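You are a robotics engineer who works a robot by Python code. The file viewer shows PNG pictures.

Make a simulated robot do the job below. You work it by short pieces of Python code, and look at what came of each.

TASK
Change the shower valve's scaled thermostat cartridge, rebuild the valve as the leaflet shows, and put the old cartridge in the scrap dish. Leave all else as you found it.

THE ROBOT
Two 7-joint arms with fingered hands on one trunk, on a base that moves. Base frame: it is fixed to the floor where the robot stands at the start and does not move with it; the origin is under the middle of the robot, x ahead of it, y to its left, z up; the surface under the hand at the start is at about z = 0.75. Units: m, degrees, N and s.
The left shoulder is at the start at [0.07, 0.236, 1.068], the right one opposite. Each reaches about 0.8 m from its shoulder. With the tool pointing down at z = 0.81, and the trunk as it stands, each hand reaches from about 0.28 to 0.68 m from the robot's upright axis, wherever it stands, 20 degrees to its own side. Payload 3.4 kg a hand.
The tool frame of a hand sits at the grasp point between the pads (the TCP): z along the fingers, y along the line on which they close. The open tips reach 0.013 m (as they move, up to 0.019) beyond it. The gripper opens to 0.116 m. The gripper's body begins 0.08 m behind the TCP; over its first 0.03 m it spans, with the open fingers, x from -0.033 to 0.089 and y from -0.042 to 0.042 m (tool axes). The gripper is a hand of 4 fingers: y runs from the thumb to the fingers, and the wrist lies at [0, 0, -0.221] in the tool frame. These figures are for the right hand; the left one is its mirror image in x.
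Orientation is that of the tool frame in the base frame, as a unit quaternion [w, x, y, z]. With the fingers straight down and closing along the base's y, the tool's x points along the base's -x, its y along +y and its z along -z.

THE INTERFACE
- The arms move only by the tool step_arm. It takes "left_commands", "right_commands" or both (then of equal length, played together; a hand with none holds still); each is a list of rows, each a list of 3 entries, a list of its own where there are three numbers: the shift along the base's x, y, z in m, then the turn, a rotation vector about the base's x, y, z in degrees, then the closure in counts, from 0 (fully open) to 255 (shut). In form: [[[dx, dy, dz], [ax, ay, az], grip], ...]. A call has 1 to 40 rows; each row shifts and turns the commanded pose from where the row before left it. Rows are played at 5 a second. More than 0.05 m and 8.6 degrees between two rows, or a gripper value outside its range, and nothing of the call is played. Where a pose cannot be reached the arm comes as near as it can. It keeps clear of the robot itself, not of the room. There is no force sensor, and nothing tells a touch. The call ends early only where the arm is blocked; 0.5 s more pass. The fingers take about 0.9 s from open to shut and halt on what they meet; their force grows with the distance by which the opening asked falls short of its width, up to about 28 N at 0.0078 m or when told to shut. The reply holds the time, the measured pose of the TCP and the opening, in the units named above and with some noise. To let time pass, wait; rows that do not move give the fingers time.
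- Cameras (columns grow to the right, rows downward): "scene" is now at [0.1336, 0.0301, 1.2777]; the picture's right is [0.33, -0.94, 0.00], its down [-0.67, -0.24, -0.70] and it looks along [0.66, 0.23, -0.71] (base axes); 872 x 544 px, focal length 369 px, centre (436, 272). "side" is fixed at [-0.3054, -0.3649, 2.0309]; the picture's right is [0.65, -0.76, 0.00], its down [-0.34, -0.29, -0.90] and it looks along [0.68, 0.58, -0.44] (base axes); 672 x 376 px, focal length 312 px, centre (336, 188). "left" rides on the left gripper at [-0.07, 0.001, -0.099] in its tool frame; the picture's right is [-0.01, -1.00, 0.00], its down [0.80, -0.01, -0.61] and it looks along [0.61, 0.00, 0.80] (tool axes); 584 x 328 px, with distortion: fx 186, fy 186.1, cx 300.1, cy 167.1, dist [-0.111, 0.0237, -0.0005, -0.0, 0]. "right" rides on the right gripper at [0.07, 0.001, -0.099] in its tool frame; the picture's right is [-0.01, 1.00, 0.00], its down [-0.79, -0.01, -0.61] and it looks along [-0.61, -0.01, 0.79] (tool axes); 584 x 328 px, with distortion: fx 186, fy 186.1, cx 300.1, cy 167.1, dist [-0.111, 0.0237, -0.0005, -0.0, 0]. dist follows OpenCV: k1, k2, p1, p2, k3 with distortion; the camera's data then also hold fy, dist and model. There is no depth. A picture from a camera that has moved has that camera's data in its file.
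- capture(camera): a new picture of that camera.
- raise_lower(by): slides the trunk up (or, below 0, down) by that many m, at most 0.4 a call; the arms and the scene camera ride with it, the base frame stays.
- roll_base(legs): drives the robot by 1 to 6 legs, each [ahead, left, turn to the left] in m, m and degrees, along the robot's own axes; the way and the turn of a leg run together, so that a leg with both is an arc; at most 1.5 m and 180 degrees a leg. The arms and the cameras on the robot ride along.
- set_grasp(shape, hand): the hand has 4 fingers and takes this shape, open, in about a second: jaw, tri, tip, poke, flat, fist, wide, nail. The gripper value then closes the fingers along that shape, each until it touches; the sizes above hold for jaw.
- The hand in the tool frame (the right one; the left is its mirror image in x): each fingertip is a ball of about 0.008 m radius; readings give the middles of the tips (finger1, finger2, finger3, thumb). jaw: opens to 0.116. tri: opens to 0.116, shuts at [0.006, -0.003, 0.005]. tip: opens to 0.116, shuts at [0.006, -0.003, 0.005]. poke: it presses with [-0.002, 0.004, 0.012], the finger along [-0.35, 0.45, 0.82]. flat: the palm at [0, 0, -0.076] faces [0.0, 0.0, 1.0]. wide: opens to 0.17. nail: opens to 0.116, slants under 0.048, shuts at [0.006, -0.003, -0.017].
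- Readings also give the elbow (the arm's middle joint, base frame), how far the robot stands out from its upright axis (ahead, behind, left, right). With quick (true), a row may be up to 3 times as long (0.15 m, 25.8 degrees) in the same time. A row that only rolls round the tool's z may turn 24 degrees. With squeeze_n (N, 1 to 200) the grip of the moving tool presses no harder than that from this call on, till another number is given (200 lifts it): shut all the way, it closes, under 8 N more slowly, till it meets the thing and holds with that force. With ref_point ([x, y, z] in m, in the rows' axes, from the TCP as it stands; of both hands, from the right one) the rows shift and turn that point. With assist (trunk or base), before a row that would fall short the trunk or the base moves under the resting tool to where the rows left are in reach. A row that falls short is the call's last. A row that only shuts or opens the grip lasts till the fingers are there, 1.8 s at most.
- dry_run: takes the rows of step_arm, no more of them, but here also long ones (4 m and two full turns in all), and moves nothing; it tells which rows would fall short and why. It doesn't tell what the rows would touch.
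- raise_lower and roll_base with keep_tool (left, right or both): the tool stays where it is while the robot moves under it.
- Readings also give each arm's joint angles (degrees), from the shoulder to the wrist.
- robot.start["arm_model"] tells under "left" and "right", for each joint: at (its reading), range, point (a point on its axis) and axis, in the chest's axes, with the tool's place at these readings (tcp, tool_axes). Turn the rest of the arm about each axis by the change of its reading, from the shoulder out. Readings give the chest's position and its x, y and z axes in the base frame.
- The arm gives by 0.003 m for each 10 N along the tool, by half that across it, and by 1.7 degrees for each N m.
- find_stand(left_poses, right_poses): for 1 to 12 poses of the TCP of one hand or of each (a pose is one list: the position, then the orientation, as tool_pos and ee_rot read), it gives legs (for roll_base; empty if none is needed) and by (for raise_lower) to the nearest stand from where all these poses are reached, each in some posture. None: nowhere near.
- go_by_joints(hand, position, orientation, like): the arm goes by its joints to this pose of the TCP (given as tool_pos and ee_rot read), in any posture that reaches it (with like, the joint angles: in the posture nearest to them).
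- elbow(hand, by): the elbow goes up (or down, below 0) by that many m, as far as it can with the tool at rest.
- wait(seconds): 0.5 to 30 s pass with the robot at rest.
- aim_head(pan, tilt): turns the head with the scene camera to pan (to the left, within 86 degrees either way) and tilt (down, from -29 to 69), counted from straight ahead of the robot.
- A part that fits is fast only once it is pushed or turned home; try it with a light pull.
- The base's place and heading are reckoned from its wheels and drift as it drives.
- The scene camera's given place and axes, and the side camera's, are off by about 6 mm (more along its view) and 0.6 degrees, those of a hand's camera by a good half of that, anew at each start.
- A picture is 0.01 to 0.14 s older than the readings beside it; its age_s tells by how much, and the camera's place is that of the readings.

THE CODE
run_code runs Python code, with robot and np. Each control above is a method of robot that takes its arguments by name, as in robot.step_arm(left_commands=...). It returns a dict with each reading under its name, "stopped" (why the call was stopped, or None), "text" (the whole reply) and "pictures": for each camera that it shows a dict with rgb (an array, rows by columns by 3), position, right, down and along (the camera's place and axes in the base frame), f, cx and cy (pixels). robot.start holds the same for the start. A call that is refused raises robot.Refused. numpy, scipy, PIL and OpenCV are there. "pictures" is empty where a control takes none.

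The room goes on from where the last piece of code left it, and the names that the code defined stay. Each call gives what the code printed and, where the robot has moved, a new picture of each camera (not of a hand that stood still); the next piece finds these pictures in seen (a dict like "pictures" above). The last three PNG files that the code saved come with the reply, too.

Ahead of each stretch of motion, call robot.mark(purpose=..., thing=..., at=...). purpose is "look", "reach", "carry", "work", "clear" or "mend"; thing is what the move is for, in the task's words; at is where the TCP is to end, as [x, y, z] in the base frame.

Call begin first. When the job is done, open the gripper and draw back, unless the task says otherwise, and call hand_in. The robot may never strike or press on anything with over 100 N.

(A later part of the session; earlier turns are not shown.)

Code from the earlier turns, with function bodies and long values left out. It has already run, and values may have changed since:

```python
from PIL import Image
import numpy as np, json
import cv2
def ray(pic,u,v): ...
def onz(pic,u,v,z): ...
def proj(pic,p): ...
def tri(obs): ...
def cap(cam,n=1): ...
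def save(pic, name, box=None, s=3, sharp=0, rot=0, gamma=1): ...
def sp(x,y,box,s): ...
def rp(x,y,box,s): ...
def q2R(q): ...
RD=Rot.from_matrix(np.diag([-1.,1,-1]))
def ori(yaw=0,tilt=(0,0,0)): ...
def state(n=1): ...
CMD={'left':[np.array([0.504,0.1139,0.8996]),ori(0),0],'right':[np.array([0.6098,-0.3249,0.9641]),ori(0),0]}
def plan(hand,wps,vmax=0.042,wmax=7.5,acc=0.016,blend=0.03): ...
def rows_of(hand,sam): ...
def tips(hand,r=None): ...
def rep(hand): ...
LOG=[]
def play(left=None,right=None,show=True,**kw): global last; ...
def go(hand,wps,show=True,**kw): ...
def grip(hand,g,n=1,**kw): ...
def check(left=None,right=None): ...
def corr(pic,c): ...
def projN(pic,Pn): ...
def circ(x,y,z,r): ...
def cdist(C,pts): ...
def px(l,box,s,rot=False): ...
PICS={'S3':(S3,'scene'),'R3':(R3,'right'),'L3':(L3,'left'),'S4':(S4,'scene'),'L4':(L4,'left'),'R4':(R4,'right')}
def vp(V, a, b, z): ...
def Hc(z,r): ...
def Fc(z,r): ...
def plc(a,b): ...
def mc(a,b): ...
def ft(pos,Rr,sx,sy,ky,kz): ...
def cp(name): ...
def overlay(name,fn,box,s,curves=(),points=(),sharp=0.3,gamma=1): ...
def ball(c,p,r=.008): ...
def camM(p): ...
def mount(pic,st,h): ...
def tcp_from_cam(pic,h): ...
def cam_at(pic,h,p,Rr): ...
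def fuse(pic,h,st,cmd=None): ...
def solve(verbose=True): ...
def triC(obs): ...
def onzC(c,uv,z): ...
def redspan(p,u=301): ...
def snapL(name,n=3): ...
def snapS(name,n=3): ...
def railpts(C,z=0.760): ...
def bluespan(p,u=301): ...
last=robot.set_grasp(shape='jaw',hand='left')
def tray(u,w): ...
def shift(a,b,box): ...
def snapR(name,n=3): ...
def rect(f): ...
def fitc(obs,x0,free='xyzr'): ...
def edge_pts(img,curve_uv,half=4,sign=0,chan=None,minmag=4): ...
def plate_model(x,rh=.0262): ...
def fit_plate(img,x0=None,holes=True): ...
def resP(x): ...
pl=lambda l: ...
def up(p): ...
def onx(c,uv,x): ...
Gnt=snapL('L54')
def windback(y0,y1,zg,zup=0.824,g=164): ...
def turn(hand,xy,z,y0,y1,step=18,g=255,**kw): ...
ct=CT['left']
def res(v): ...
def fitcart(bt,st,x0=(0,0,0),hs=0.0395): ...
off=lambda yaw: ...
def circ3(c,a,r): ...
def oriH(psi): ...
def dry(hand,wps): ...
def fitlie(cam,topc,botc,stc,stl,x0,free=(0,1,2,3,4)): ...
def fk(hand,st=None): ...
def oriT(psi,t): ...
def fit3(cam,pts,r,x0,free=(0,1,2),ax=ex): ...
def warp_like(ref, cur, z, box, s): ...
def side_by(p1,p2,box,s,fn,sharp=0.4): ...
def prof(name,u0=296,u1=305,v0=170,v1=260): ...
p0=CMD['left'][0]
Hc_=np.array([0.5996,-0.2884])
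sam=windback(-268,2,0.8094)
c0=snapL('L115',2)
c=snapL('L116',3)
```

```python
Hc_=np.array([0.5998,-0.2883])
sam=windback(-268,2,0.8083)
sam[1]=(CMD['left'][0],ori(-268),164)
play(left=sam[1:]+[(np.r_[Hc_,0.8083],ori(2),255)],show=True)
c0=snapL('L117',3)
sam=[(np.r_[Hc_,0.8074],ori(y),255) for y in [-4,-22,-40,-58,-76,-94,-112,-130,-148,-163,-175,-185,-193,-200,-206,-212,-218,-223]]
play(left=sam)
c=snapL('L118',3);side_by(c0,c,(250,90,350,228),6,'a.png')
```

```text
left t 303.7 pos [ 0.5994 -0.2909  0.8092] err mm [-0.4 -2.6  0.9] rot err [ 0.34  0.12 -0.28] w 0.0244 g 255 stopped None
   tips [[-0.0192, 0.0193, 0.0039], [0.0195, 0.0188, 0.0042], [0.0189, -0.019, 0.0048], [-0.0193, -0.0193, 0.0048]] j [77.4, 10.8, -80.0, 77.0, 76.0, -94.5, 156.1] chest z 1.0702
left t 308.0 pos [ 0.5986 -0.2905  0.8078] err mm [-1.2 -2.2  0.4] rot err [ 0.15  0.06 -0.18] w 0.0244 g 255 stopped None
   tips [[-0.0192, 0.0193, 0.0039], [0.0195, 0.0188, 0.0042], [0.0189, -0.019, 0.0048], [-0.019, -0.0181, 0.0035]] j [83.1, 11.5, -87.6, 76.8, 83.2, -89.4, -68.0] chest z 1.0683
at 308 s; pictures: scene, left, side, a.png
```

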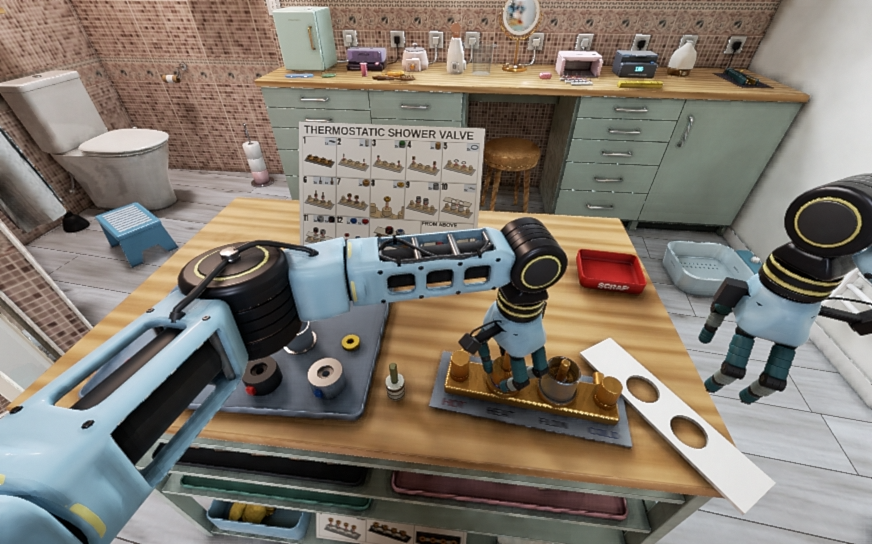

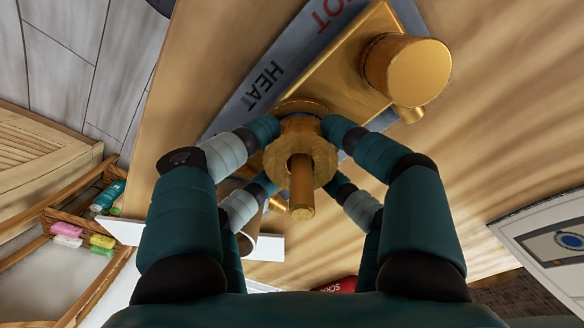

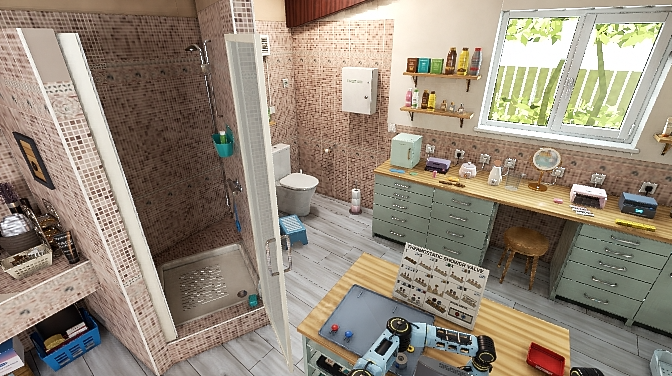

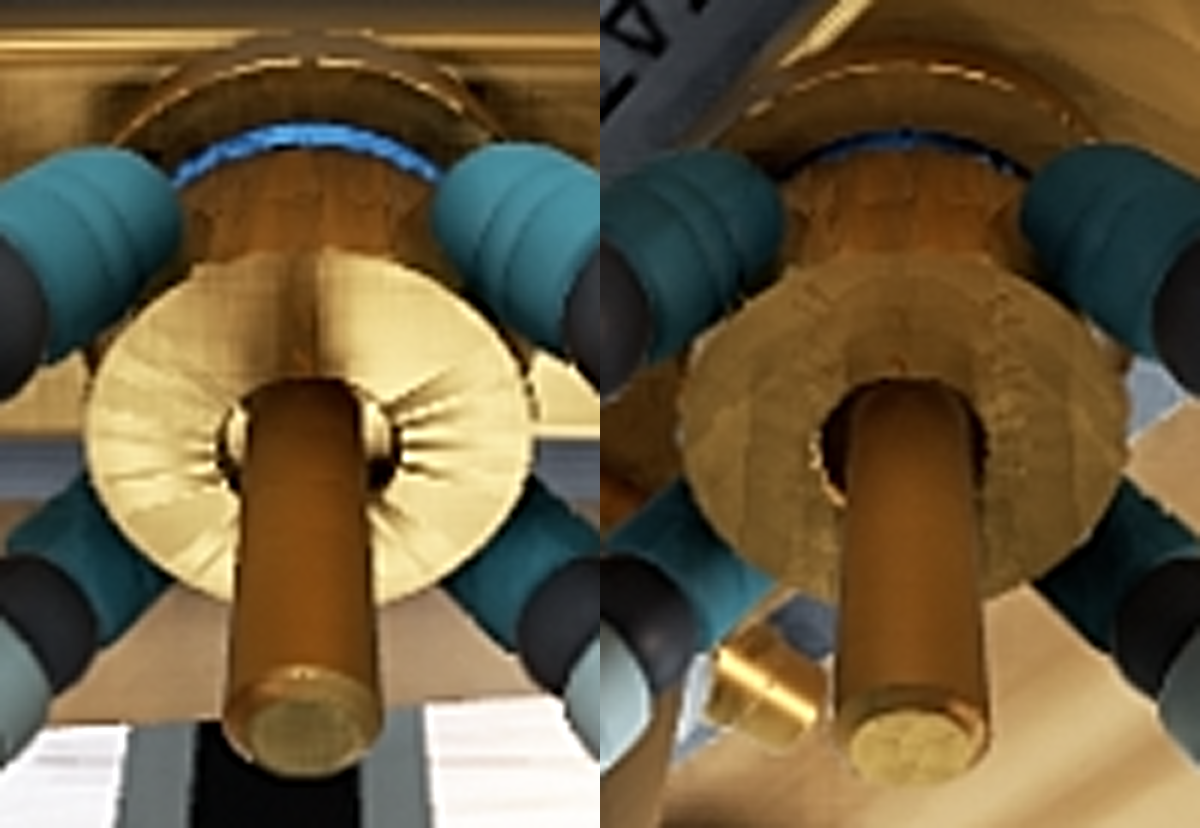

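```python
def yawerr(): return np.degrees((q2R(last['left_ee_rot'])*CMD['left'][1].inv()).as_rotvec())[2]
play(left=[(np.r_[Hc_,0.8072],ori(y),255) for y in [-228,-235,-242,-249,-256,-263,-269,-274]])
c1=snapL('L119',3);print(yawerr())
side_by(cp('L118'),c1,(250,90,350,228),6,'a.png')
```

```text
left t 310.2 pos [ 0.5988 -0.2906  0.8078] err mm [-1.  -2.3  0.6] rot err [0.01 0.16 0.6 ] w 0.024 g 255 stopped None
   tips [[-0.0192, 0.0193, 0.0039], [0.0195, 0.0188, 0.0042], [0.0189, -0.019, 0.0048], [-0.0208, -0.0187, 0.0043]] j [83.7, 11.5, -88.5, 76.9, 84.0, -88.7, -118.2] chest z 1.0685
0.5972903913837441
at 310 s; pictures: scene, left, side, a.png
```

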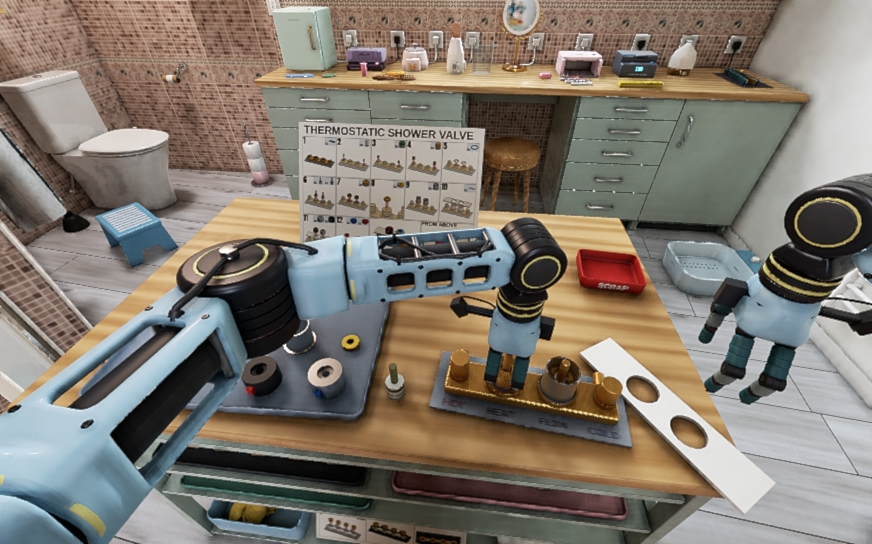

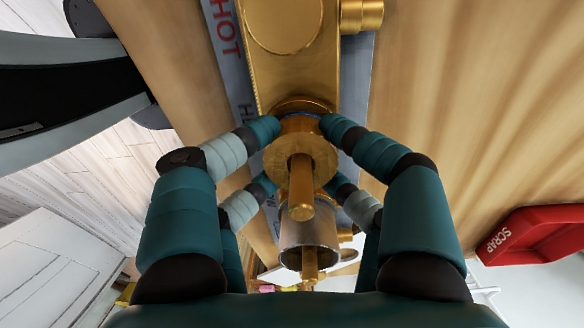

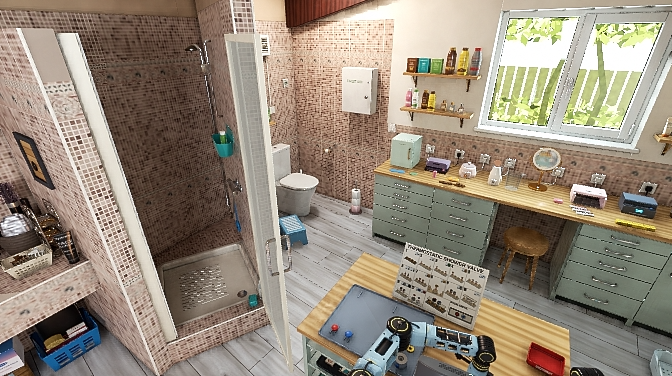

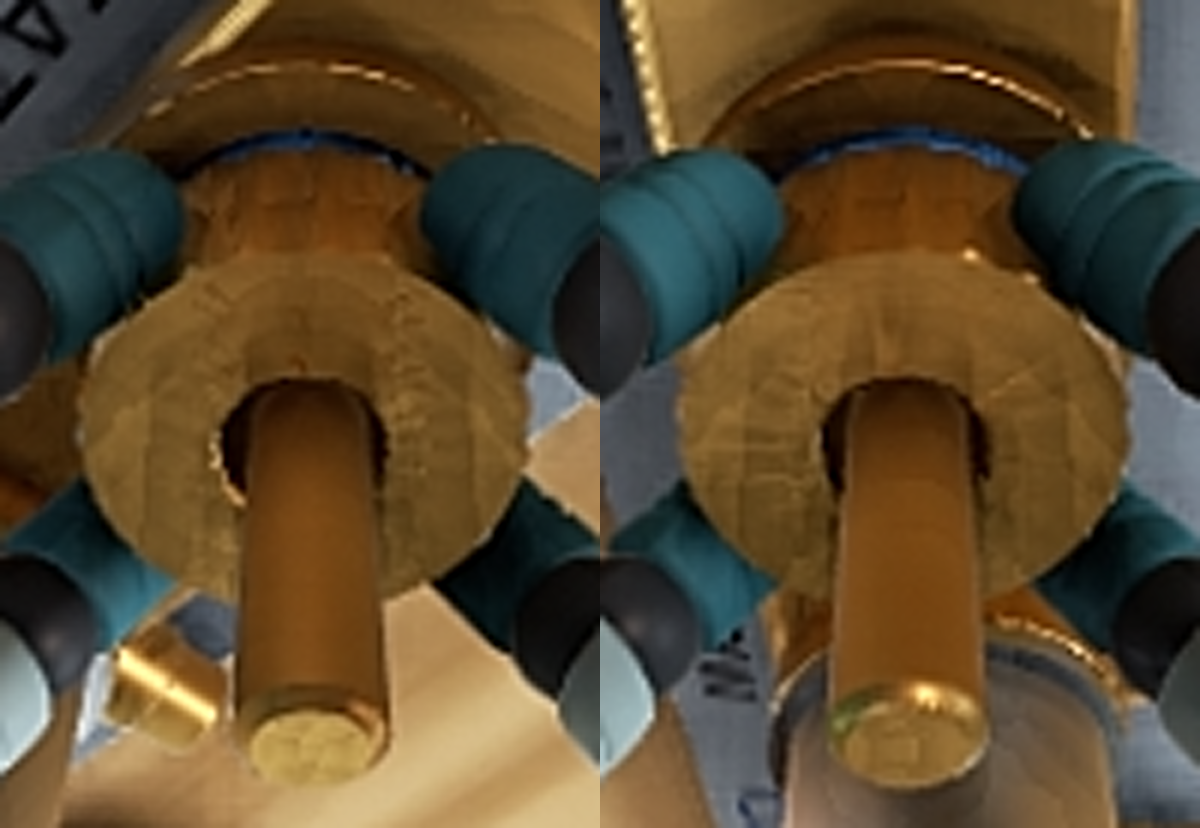

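```python
play(left=[(np.r_[Hc_,0.8072],ori(y),255) for y in [-274,-277,-281,-285,-288]],squeeze_n=24)
c2=snapL('L120',3);print(yawerr())
def polar(c,z=-0.0055,cx=0,cy=0,r0=0.010,r1=0.0205):
    th=np.radians(np.arange(0,360,1.0));rr=np.linspace(r0,r1,30)
    P=np.stack([cx+np.outer(rr,np.cos(th)),cy+np.outer(rr,np.sin(th)),np.full((30,360),z)],-1).reshape(-1,3)
    uv=projN(ct,P).reshape(30,360,2).astype('float32')
    return cv2.remap(np.asarray(c['rgb']).astype('float32'),uv[...,0],uv[...,1],cv2.INTER_CUBIC)
ims=[polar(cp(n)) for n in ['L117','L118','L119','L120']]
ims=[np.clip((i-cv2.GaussianBlur(i,(0,0),8))*3+128,0,255) for i in ims]
Image.fromarray(cv2.resize(np.vstack(ims),None,fx=3.5,fy=5).astype('uint8')).save('b.png')
side_by(c1,c2,(250,90,350,228),6,'a.png')
```

```text
left t 312.8 pos [ 0.5985 -0.2908  0.8076] err mm [-1.3 -2.5  0.4] rot err [0.12 0.23 0.85] w 0.0239 g 255 stopped None
   tips [[-0.0192, 0.0193, 0.0039], [0.0188, 0.0186, 0.0045], [0.0189, -0.019, 0.0048], [-0.0203, -0.0168, 0.0047]] j [84.3, 11.3, -89.6, 76.8, 84.7, -88.1, -131.7] chest z 1.07
0.8463552087644673
at 313 s; pictures: scene, left, side, b.png, a.png
```

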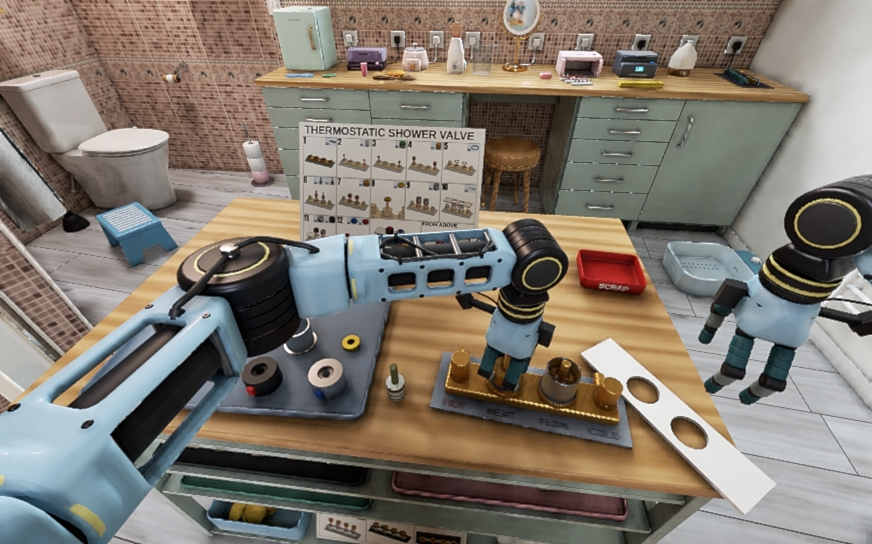

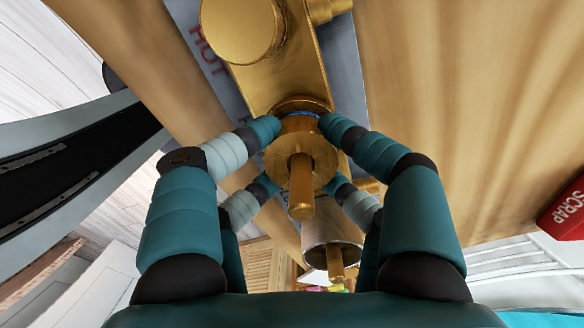

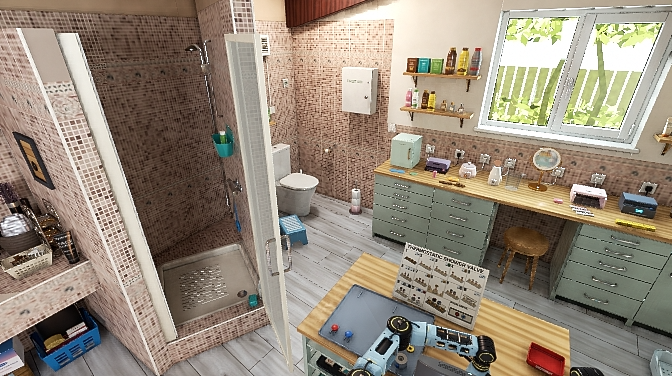

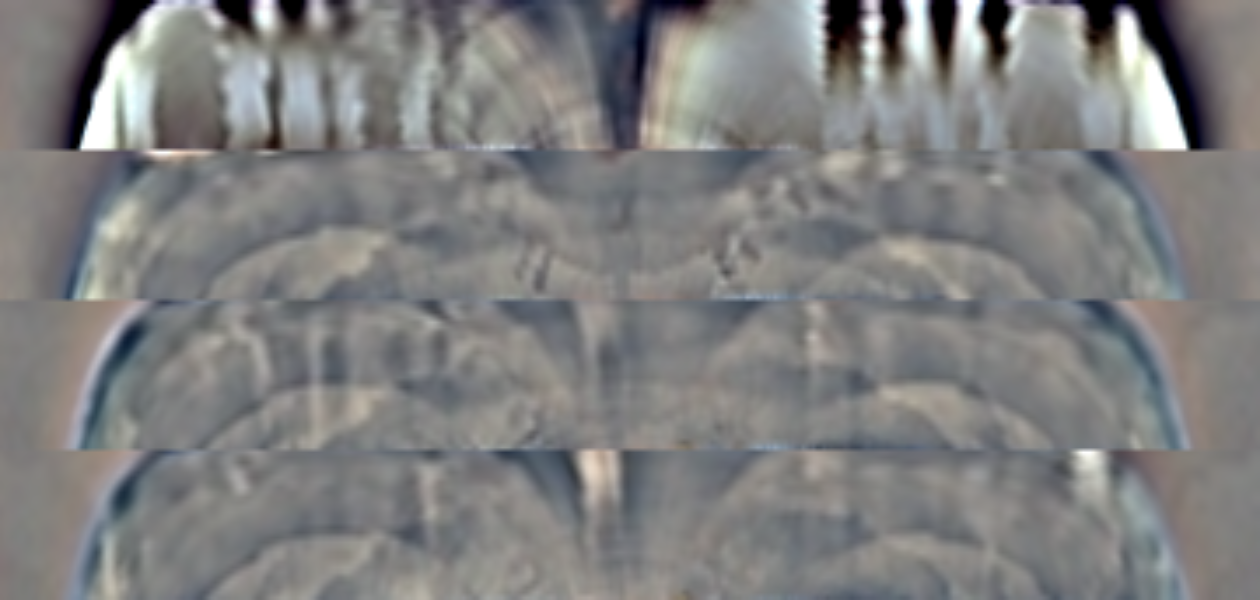

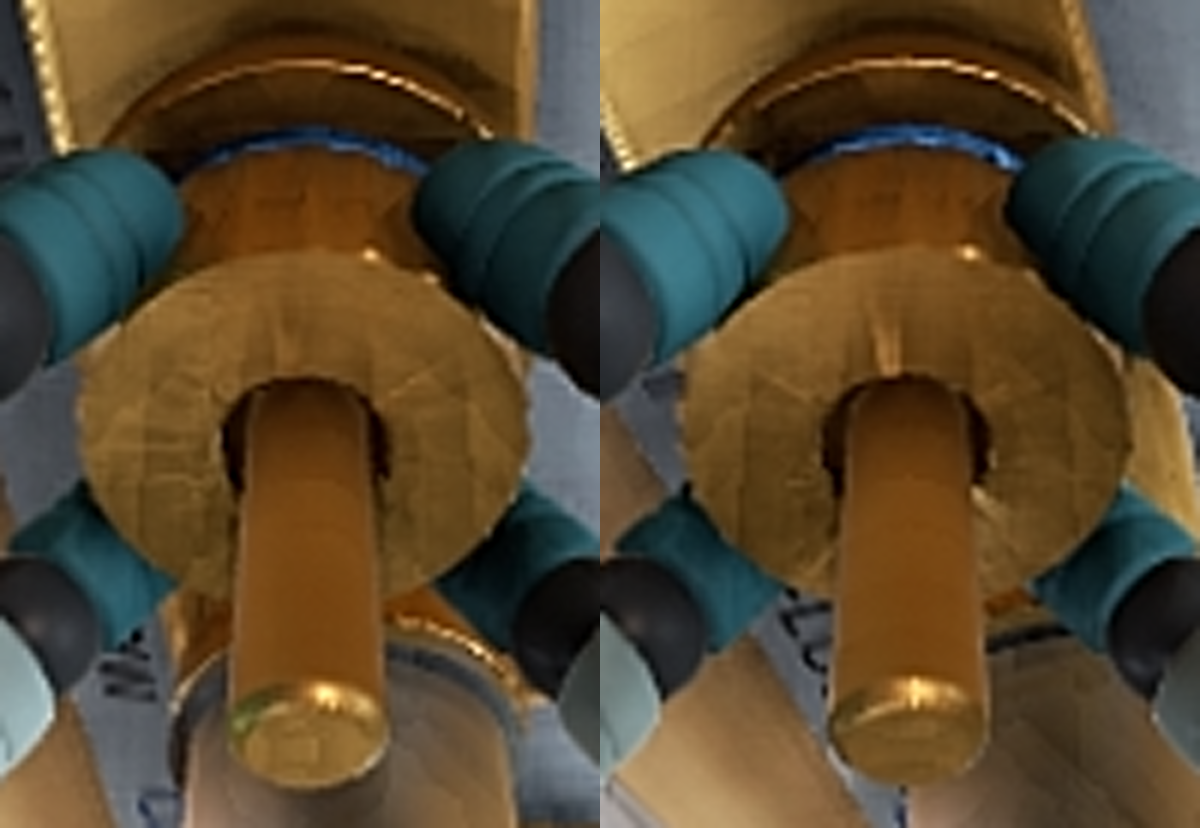

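```python
cur=snapS('S120',3);w=warp_like(cp('S71'),cur,0.76,(430,340,640,450),1)
print('left end',shift(w,cur,(425,385,470,420)),'right end',shift(w,cur,(590,415,640,452)),'plate',shift(w,cur,(660,405,720,460)))
for st in LOG:
    if 'left_tool_pos' in st and 140<st['clock']<183:
        yw=np.degrees((q2R(st['left_ee_rot'])*RD.inv()).as_rotvec())[2]
        print(st['clock'],st['left_tool_pos'],round(yw,2),st['left_gripper_width'],st['left_joint angles'][6])
side_by(Gnt,cp('L120'),(250,90,350,228),6,'a.png')
```

```text
left end (array([0.2441, 0.0284], dtype=float32), 0.972) right end (array([0.1346, 0.0623], dtype=float32), 0.988) plate (array([ 0.0832, -0.0604], dtype=float32), 0.998)
144.6 [0.5975, -0.2906, 0.8098] 91.78 0.0416 -113.3
146.1 [0.5993, -0.291, 0.8094] 91.78 0.0256 -113.3
150.1 [0.5975, -0.2905, 0.811] 2.29 0.0252 155.2
150.7 [0.5975, -0.2905, 0.8112] 2.29 0.0251 155.2
155.6 [0.5989, -0.2903, 0.8104] 92.11 0.0438 -113.0
157.0 [0.5986, -0.2903, 0.8101] 92.11 0.0272 -112.9
161.1 [0.5984, -0.2908, 0.8129] 2.29 0.0254 155.0
162.3 [0.5984, -0.2908, 0.8132] 14.02 0.0248 166.9
167.2 [0.5983, -0.291, 0.8122] 91.78 0.0409 -112.8
168.8 [0.5987, -0.2913, 0.8108] 91.94 0.0269 -112.7
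172.8 [0.5987, -0.2897, 0.8152] 2.29 0.0258 155.2
173.2 [0.5987, -0.2897, 0.8154] 2.29 0.0258 155.3
178.0 [0.5977, -0.2897, 0.8157] 91.94 0.0435 -112.9
179.5 [0.5973, -0.2897, 0.8155] 92.11 0.0274 -112.7
181.9 [0.5991, -0.2883, 0.8205] -133.08 0.0263 21.5
at 313 s; pictures: a.png
```

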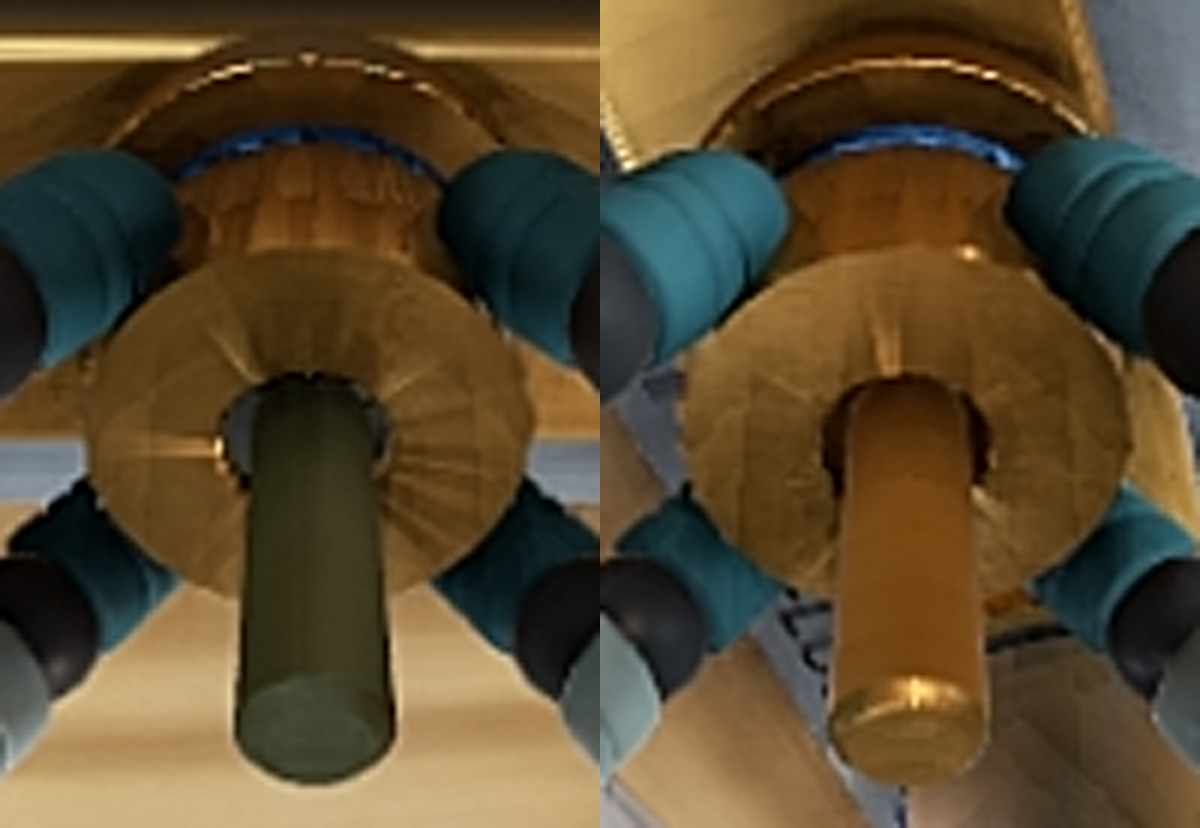

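```python
play(left=[(np.r_[Hc_,0.8072],ori(y),255) for y in [-291,-295,-299,-302]])
c3=snapL('L121',3);print(yawerr())
ims=[polar(cp(n)) for n in ['L119','L120','L121']]
ims=[np.clip((i-cv2.GaussianBlur(i,(0,0),8))*3+128,0,255) for i in ims]
Image.fromarray(cv2.resize(np.vstack(ims),None,fx=3.5,fy=5).astype('uint8')).save('b.png')
side_by(c2,c3,(250,90,350,228),6,'a.png')
cur=snapS('S121',3);w=warp_like(cp('S71'),cur,0.76,(430,340,640,450),1)
print('left end',shift(w,cur,(425,385,470,420)),'right end',shift(w,cur,(590,415,640,452)))
```

```text
left t 314.2 pos [ 0.5983 -0.291   0.8075] err mm [-1.5 -2.7  0.3] rot err [-0.17  0.3   1.33] w 0.0236 g 255 stopped None
   tips [[-0.0192, 0.0193, 0.0039], [0.0188, 0.0186, 0.0045], [0.0189, -0.019, 0.0048], [-0.0197, -0.0174, 0.0033]] j [84.1, 11.3, -89.3, 76.7, 84.7, -88.1, -145.3] chest z 1.07
1.33342641429494
left end (array([0.2155, 0.0823], dtype=float32), 0.966) right end (array([0.0877, 0.1406], dtype=float32), 0.986)
at 314 s; pictures: scene, left, side, b.png, a.png
```

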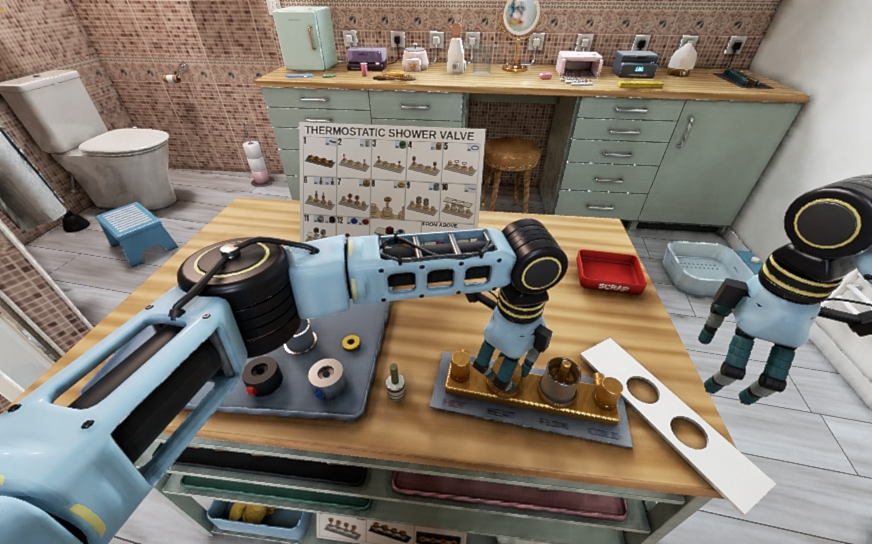

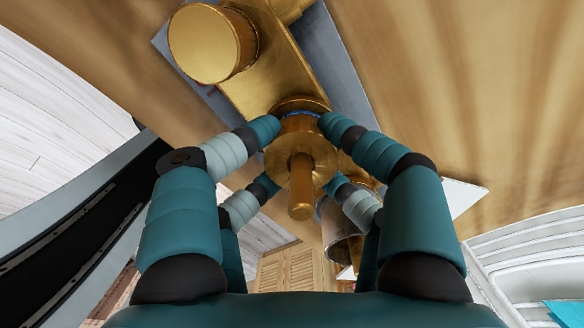

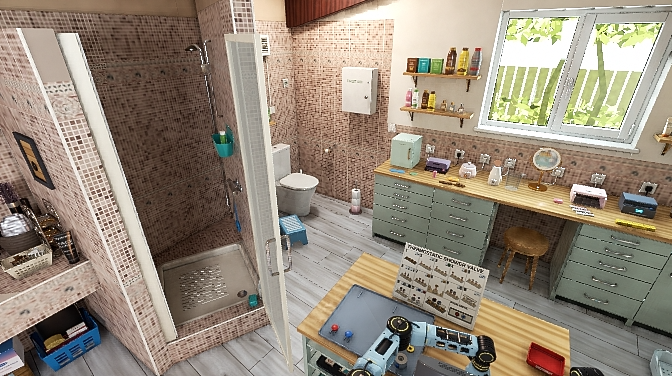

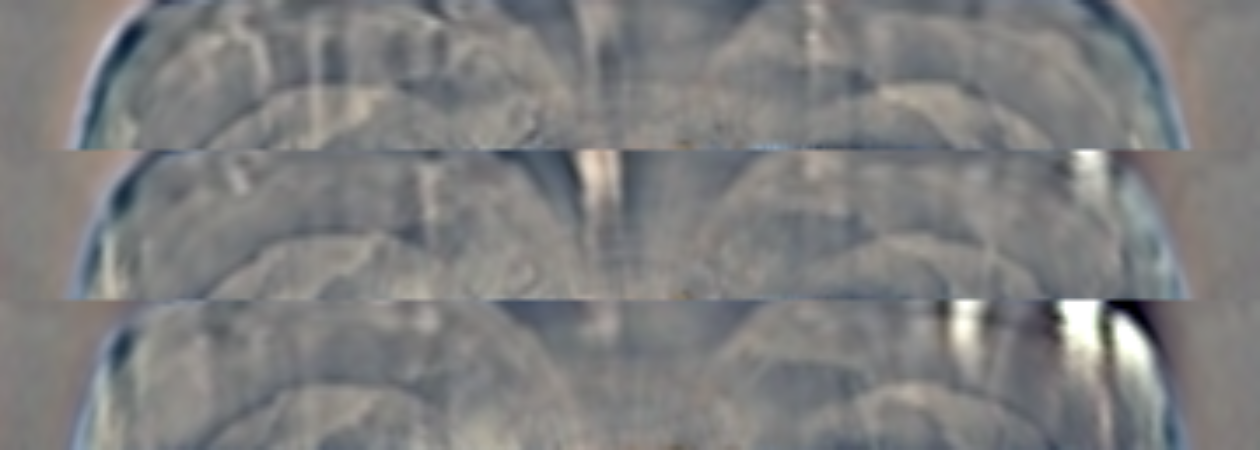

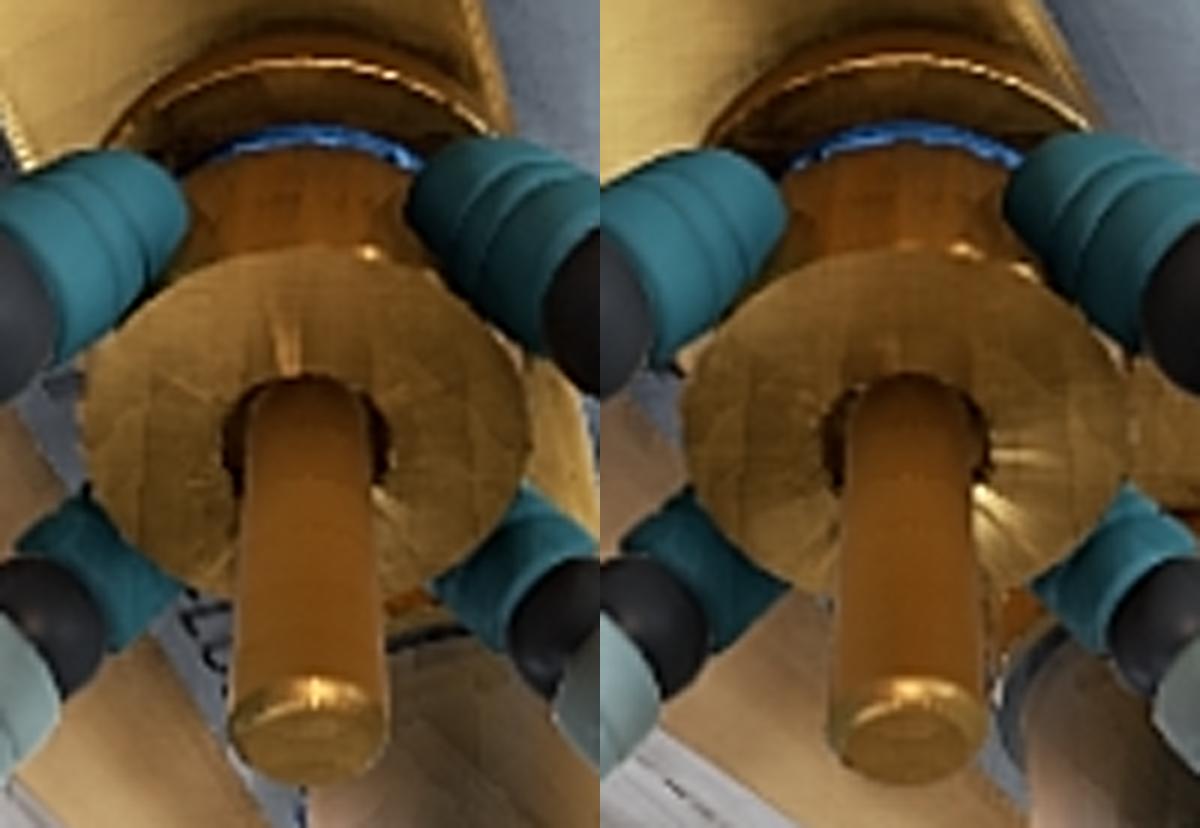

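```python
robot.mark(purpose='clear',thing='cartridge nut',at=[0.6,-0.288,0.87])
play(left=[(np.r_[Hc_,0.8075],ori(-300.5),255),(np.r_[Hc_,0.8075],ori(-300.5),164)])
c4=snapL('L122',3)
side_by(c3,c4,(250,90,350,228),5,'a.png')
ims=[]
for n,P in [('L89',[0.6228,-0.0125,0.76]),('L85',[0.6228,-0.0125,0.76]),('L97',[0.6228,-0.0125,0.76]),('S106',[0.6228,-0.0125,0.76]),('L109',[0.6228,-0.0125,0.76]),('L108',[0.6228,-0.0125,0.76])]:
    c=cp(n);u=projN(c,np.array(P))[0].astype(int);u=np.clip(u,[30,30],[c['rgb'].shape[1]-31,c['rgb'].shape[0]-31])
    ims.append(cv2.resize(np.asarray(c['rgb'])[u[1]-30:u[1]+30,u[0]-30:u[0]+30].astype('float32'),None,fx=7,fy=7,interpolation=cv2.INTER_CUBIC))
Image.fromarray(np.clip(np.vstack([np.hstack(ims[:3]),np.hstack(ims[3:])]),0,255).astype('uint8')).save('b.png')
names=[n for n in PICS if n[0]=='L' and n[1:].isdigit() and 36<=int(n[1:])<=55]
for n in names: print(n,tcp_from_cam(PICS[n][0],'left')[0].round(4), np.round(np.degrees((tcp_from_cam(PICS[n][0],'left')[1]*RD.inv()).as_rotvec())[2]))
```

```text
left t 316.6 pos [ 0.5997 -0.2909  0.8072] err mm [-0.1 -2.6 -0.3] rot err [ 0.1   0.06 -0.27] w 0.0425 g 164 stopped None
   tips [[-0.0187, 0.0291, 0.0046], [0.0191, 0.0291, 0.0044], [0.0188, -0.029, 0.0038], [-0.0193, -0.029, 0.0053]] j [84.2, 11.1, -89.4, 76.5, 84.5, -88.3, -145.3] chest z 1.07
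L36 [0.6048 0.0792 0.7909] 2.0
L37 [ 0.5962 -0.2259  0.8727] 2.0
L38 [ 0.6    -0.2899  0.8363] 2.0
L39 [ 0.5984 -0.2898  0.8262] 2.0
L40 [ 0.5971 -0.291   0.8364] 2.0
L41 [ 0.5985 -0.2898  0.8241] 2.0
L42 [ 0.5984 -0.2904  0.8247] 2.0
L43 [ 0.598  -0.2901  0.8253] 2.0
L44 [ 0.5979 -0.2899  0.8273] 2.0
L45 [ 0.5979 -0.2899  0.8284] 2.0
L46 [ 0.5991 -0.2898  0.8279] 2.0
L47 [ 0.5988 -0.2898  0.8282] 2.0
L48 [ 0.5989 -0.2893  0.838 ] 2.0
L49 [ 0.5989 -0.2893  0.838 ] 2.0
L50 [ 0.5984 -0.2892  0.8516] 2.0
L51 [ 0.6228 -0.0124  0.7729] 2.0
L52 [ 0.6232 -0.013   0.7725] 2.0
L53 [ 0.5981 -0.2893  0.8303] -178.0
L54 [ 0.5994 -0.2898  0.8079] -178.0
L55 [ 0.5994 -0.2898  0.8097] -178.0
at 317 s; pictures: scene, left, side, a.png, b.png
```

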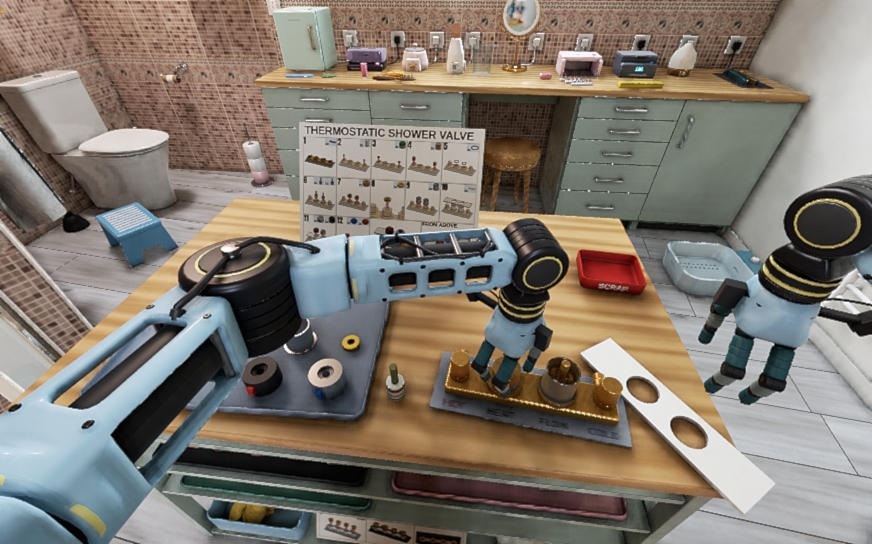

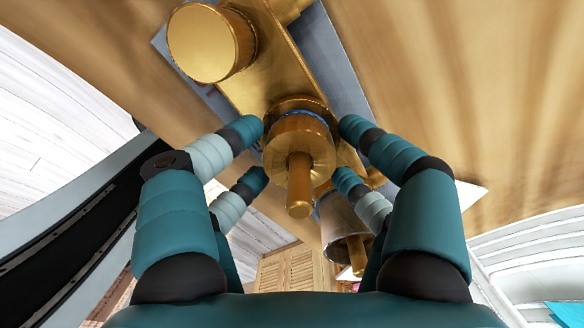

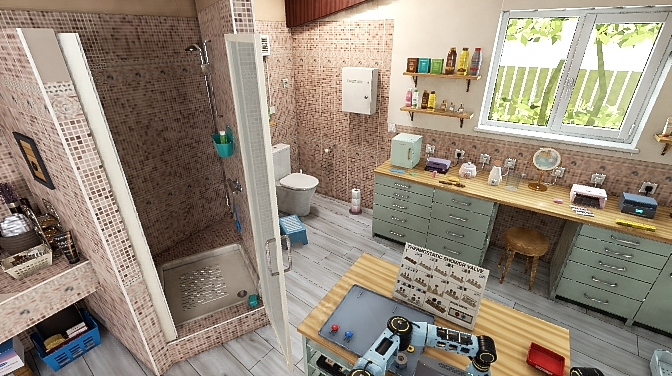

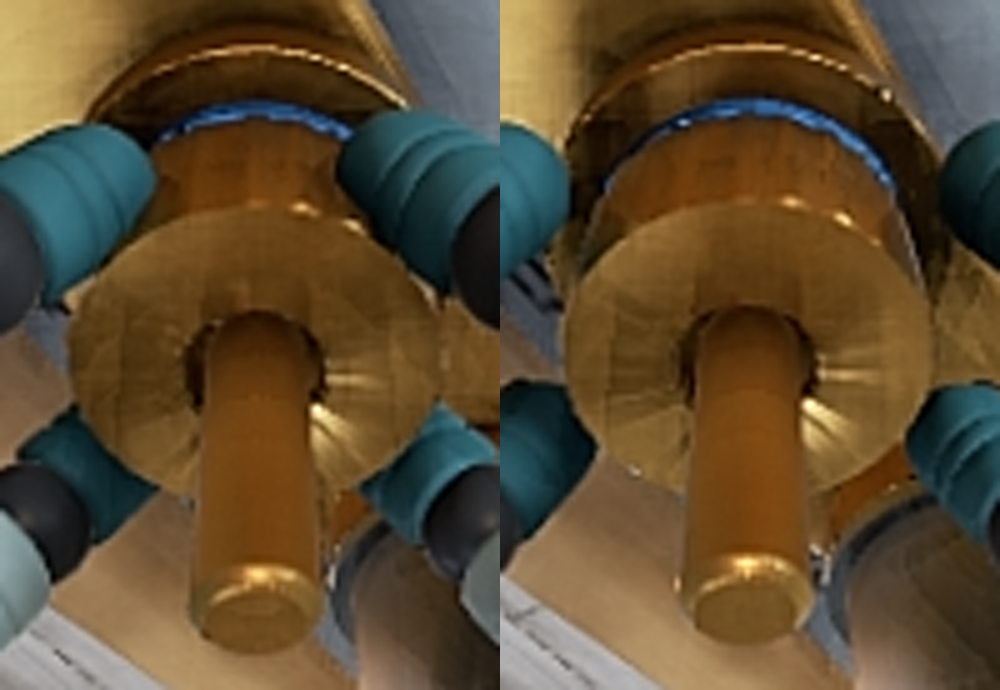

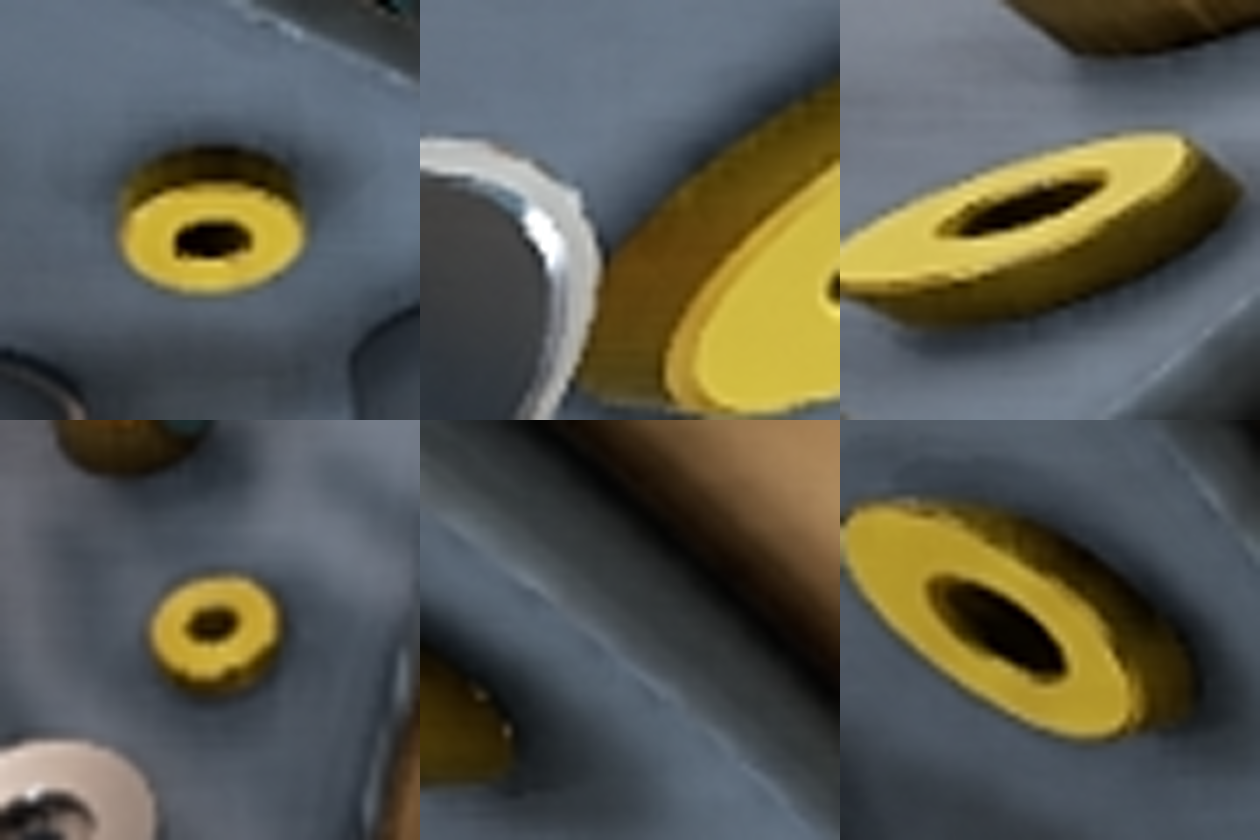

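```python
def sheet(names,box,s,fn,cols=3,sharp=0.3):
    ims=[]
    for n in names:
        c=cp(n) if isinstance(n,str) else n
        a=cv2.resize(np.asarray(c['rgb'])[box[1]:box[3],box[0]:box[2]].astype('float32'),None,fx=s,fy=s,interpolation=cv2.INTER_CUBIC)
        a=np.clip(a+sharp*(a-cv2.GaussianBlur(a,(0,0),s*0.9)),0,255).astype('uint8').copy()
        if isinstance(n,str): cv2.putText(a,n,(5,20),0,0.7,(255,255,255),2)
        ims.append(a)
    while len(ims)%cols: ims.append(ims[0]*0)
    Image.fromarray(np.vstack([np.hstack(ims[i:i+cols]) for i in range(0,len(ims),cols)])).save(fn)
sheet(['L46','L47','L48','L50','L51','L52'],(255,100,350,200),5,'a.png')
for st in LOG:
    if 'left_tool_pos' in st and 95<st['clock']<135: print(st['clock'],st['left_tool_pos'],st['left_gripper_width'],np.round(np.array(st['left_fingertips'])[:,1:].ravel()*1000,1))
```

```text
95.4 [0.6049, 0.0801, 0.7893] 0.0277 [ 20.6   4.1  20.4   3.8 -20.8   4.  -20.3   3.6]
96.4 [0.6049, 0.0794, 0.7915] 0.0569 [ 37.6   3.8  36.3   5.  -37.    4.2 -37.1   3.8]
100.2 [0.5976, -0.2269, 0.8729] 0.0438 [ 30.5   5.5  29.9   3.7 -29.3   3.6 -29.7   4.2]
102.1 [0.6004, -0.2895, 0.8363] 0.0306 [ 23.3   4.4  21.3   3.5 -23.    5.  -23.1   4.7]
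103.0 [0.5996, -0.2905, 0.8264] 0.0306 [ 23.3   4.4  21.3   3.5 -23.    5.  -23.1   4.7]
104.4 [0.5995, -0.2906, 0.8269] 0.0139 [ 15.8   4.3  14.8   5.5 -14.9   5.2 -15.1   5.1]
105.9 [0.5961, -0.2913, 0.837] 0.0046 [ 8.3  2.1  7.   3.3 -8.4  2.6 -8.4  3.6]
106.7 [0.5981, -0.2902, 0.8352] 0.0313 [ 24.9   5.5  23.4   4.1 -23.5   4.8 -22.5   4.6]
107.7 [0.5986, -0.2907, 0.8237] 0.0311 [ 23.3   3.5  23.4   4.1 -23.5   4.8 -22.5   4.6]
109.0 [0.5974, -0.2909, 0.8252] 0.0119 [ 17.2   6.   15.7   4.6 -14.3   5.4 -15.7   5.1]
110.1 [0.5974, -0.2911, 0.825] 0.012 [ 16.5   4.2  15.6   4.9 -13.8   5.4 -14.2   4.8]
111.5 [0.5975, -0.2908, 0.8251] 0.0119 [ 16.5   4.2  15.6   4.9 -13.8   5.4 -14.2   4.8]
112.3 [0.5975, -0.2908, 0.8253] 0.0117 [ 16.5   4.2  15.6   4.9 -13.8   5.4 -14.2   4.8]
112.9 [0.5974, -0.2908, 0.8252] 0.0117 [ 16.5   4.2  15.6   4.9 -13.8   5.4 -14.2   4.8]
114.0 [0.599, -0.2905, 0.827] 0.032 [ 23.5   5.6  23.5   4.1 -23.8   5.4 -23.9   3.5]
115.8 [0.5986, -0.2904, 0.8275] 0.0086 [ 8.9  4.3  8.5  2.3 -9.8  4.4 -8.5  2.8]
117.3 [0.5993, -0.2895, 0.8375] 0.0081 [ 7.1  2.1  7.   1.5 -6.9  2.8 -6.   1.3]
118.5 [0.5982, -0.2899, 0.851] 0.008 [ 5.6  1.9  5.7  2.  -6.5  2.2 -6.   1.3]
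122.4 [0.6237, -0.012, 0.7727] 0.0079 [ 5.6  1.9  5.7  2.  -6.5  2.2 -6.   1.3]
124.3 [0.6237, -0.0131, 0.773] 0.0356 [ 25.2   3.9  25.    4.2 -24.6   4.6 -25.1   4.3]
131.4 [0.5978, -0.2891, 0.8303] 0.0469 [ 31.    4.   29.7   4.  -31.1   5.  -31.4   4.4]
132.4 [0.5993, -0.2906, 0.8086] 0.0469 [ 31.    4.   29.7   4.  -31.1   5.  -31.4   4.4]
134.2 [0.5999, -0.2908, 0.8076] 0.0266 [ 19.8   3.6  19.1   4.6 -19.1   4.2 -19.8   3.9]
at 317 s; pictures: a.png
```

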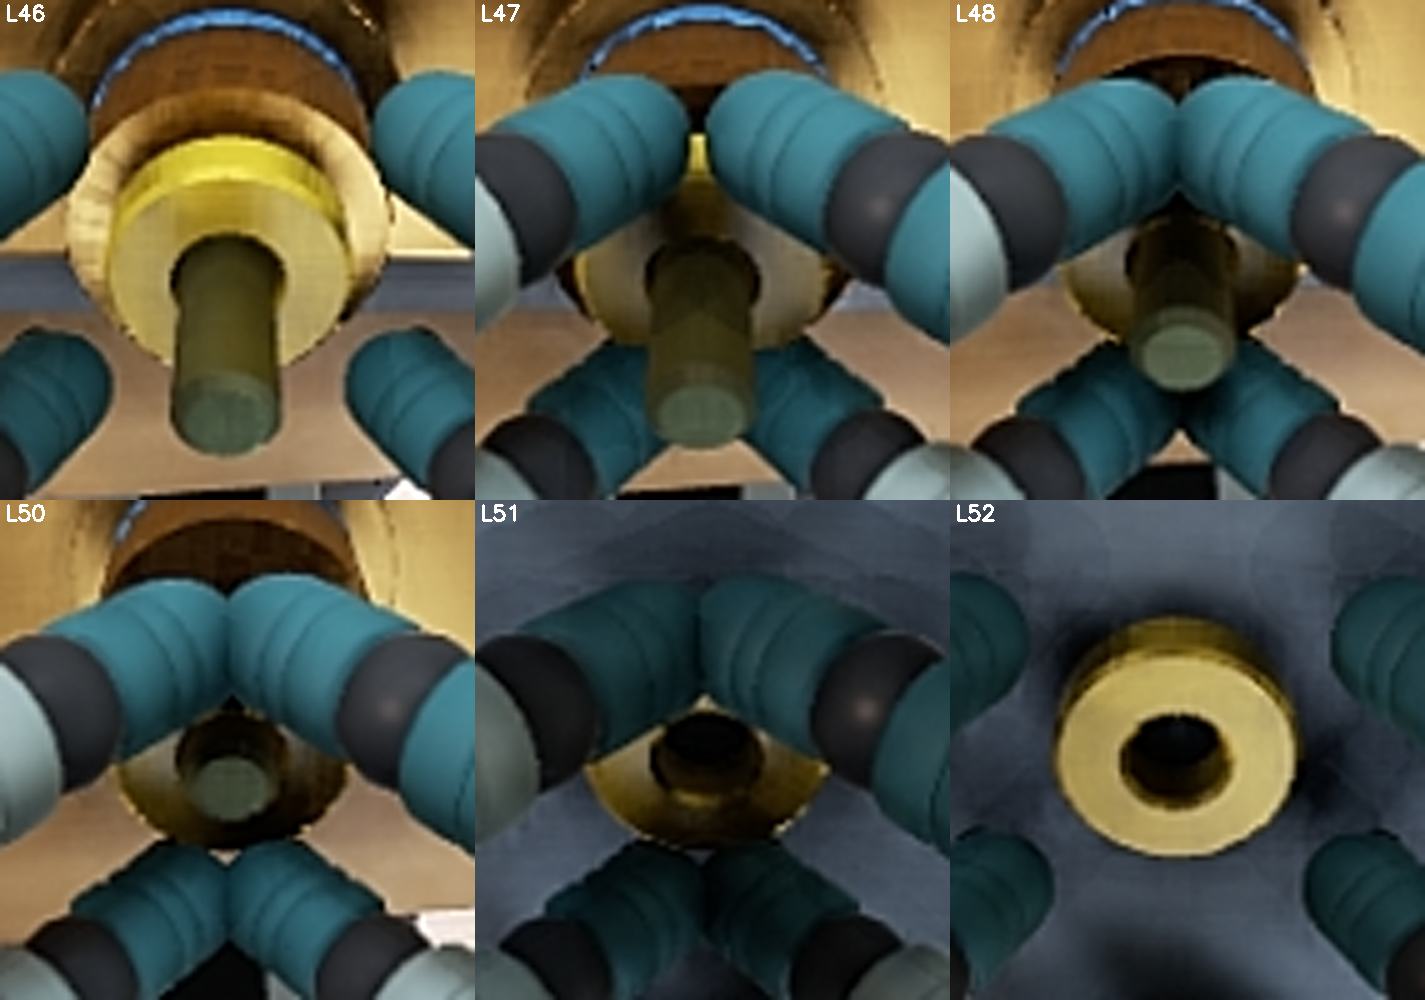

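```python
robot.mark(purpose='reach',thing='stop ring',at=[0.6232,-0.0125,0.77])
RGc=np.array([0.6238,-0.0112])
wps=[dict(p=np.r_[Hc_,0.83],R=ori(-298),v=0.02,b=0.005),dict(p=np.r_[Hc_,0.878],R=ori(-283),b=0.012),dict(p=np.r_[RGc,0.868],R=ori(-195),b=0.035,g=172),dict(p=np.r_[RGc,0.788],R=ori(-178),g=178,v=0.03)]
go('left',wps,wmax=8)
print(fk('left')-[-0.0024,-0.0013,0.002])
c=snapL('L123',3);cc=dict(ct);cc['rgb']=c['rgb']
overlay(cc,'a.png',(240,80,360,200),8,curves=[circ(0,0,0.788-0.7657,0.0157),circ(0,0,0.788-0.7657,0.0072),circ(0,0,0.788-0.7557,0.0157)])
s=snapS('S123',3);save(s,'b.png',(465,330,595,410),8,sharp=0.4)
```

```text
left t 321.5 pos [ 0.6201 -0.0155  0.7875] err mm [-3.7 -4.3 -0.5] rot err [ 0.   -0.11 -0.17] w 0.0355 g 178 stopped None
   tips [[-0.0188, 0.0265, 0.0047], [0.0176, 0.0256, 0.0048], [0.019, -0.0252, 0.0044], [-0.0196, -0.0255, 0.0042]] j [81.2, 52.1, -88.2, 89.3, 84.5, -84.4, -51.0] chest z 1.0688
[ 0.6223 -0.0139  0.7872]
at 322 s; pictures: scene, left, side, a.png, b.png
```

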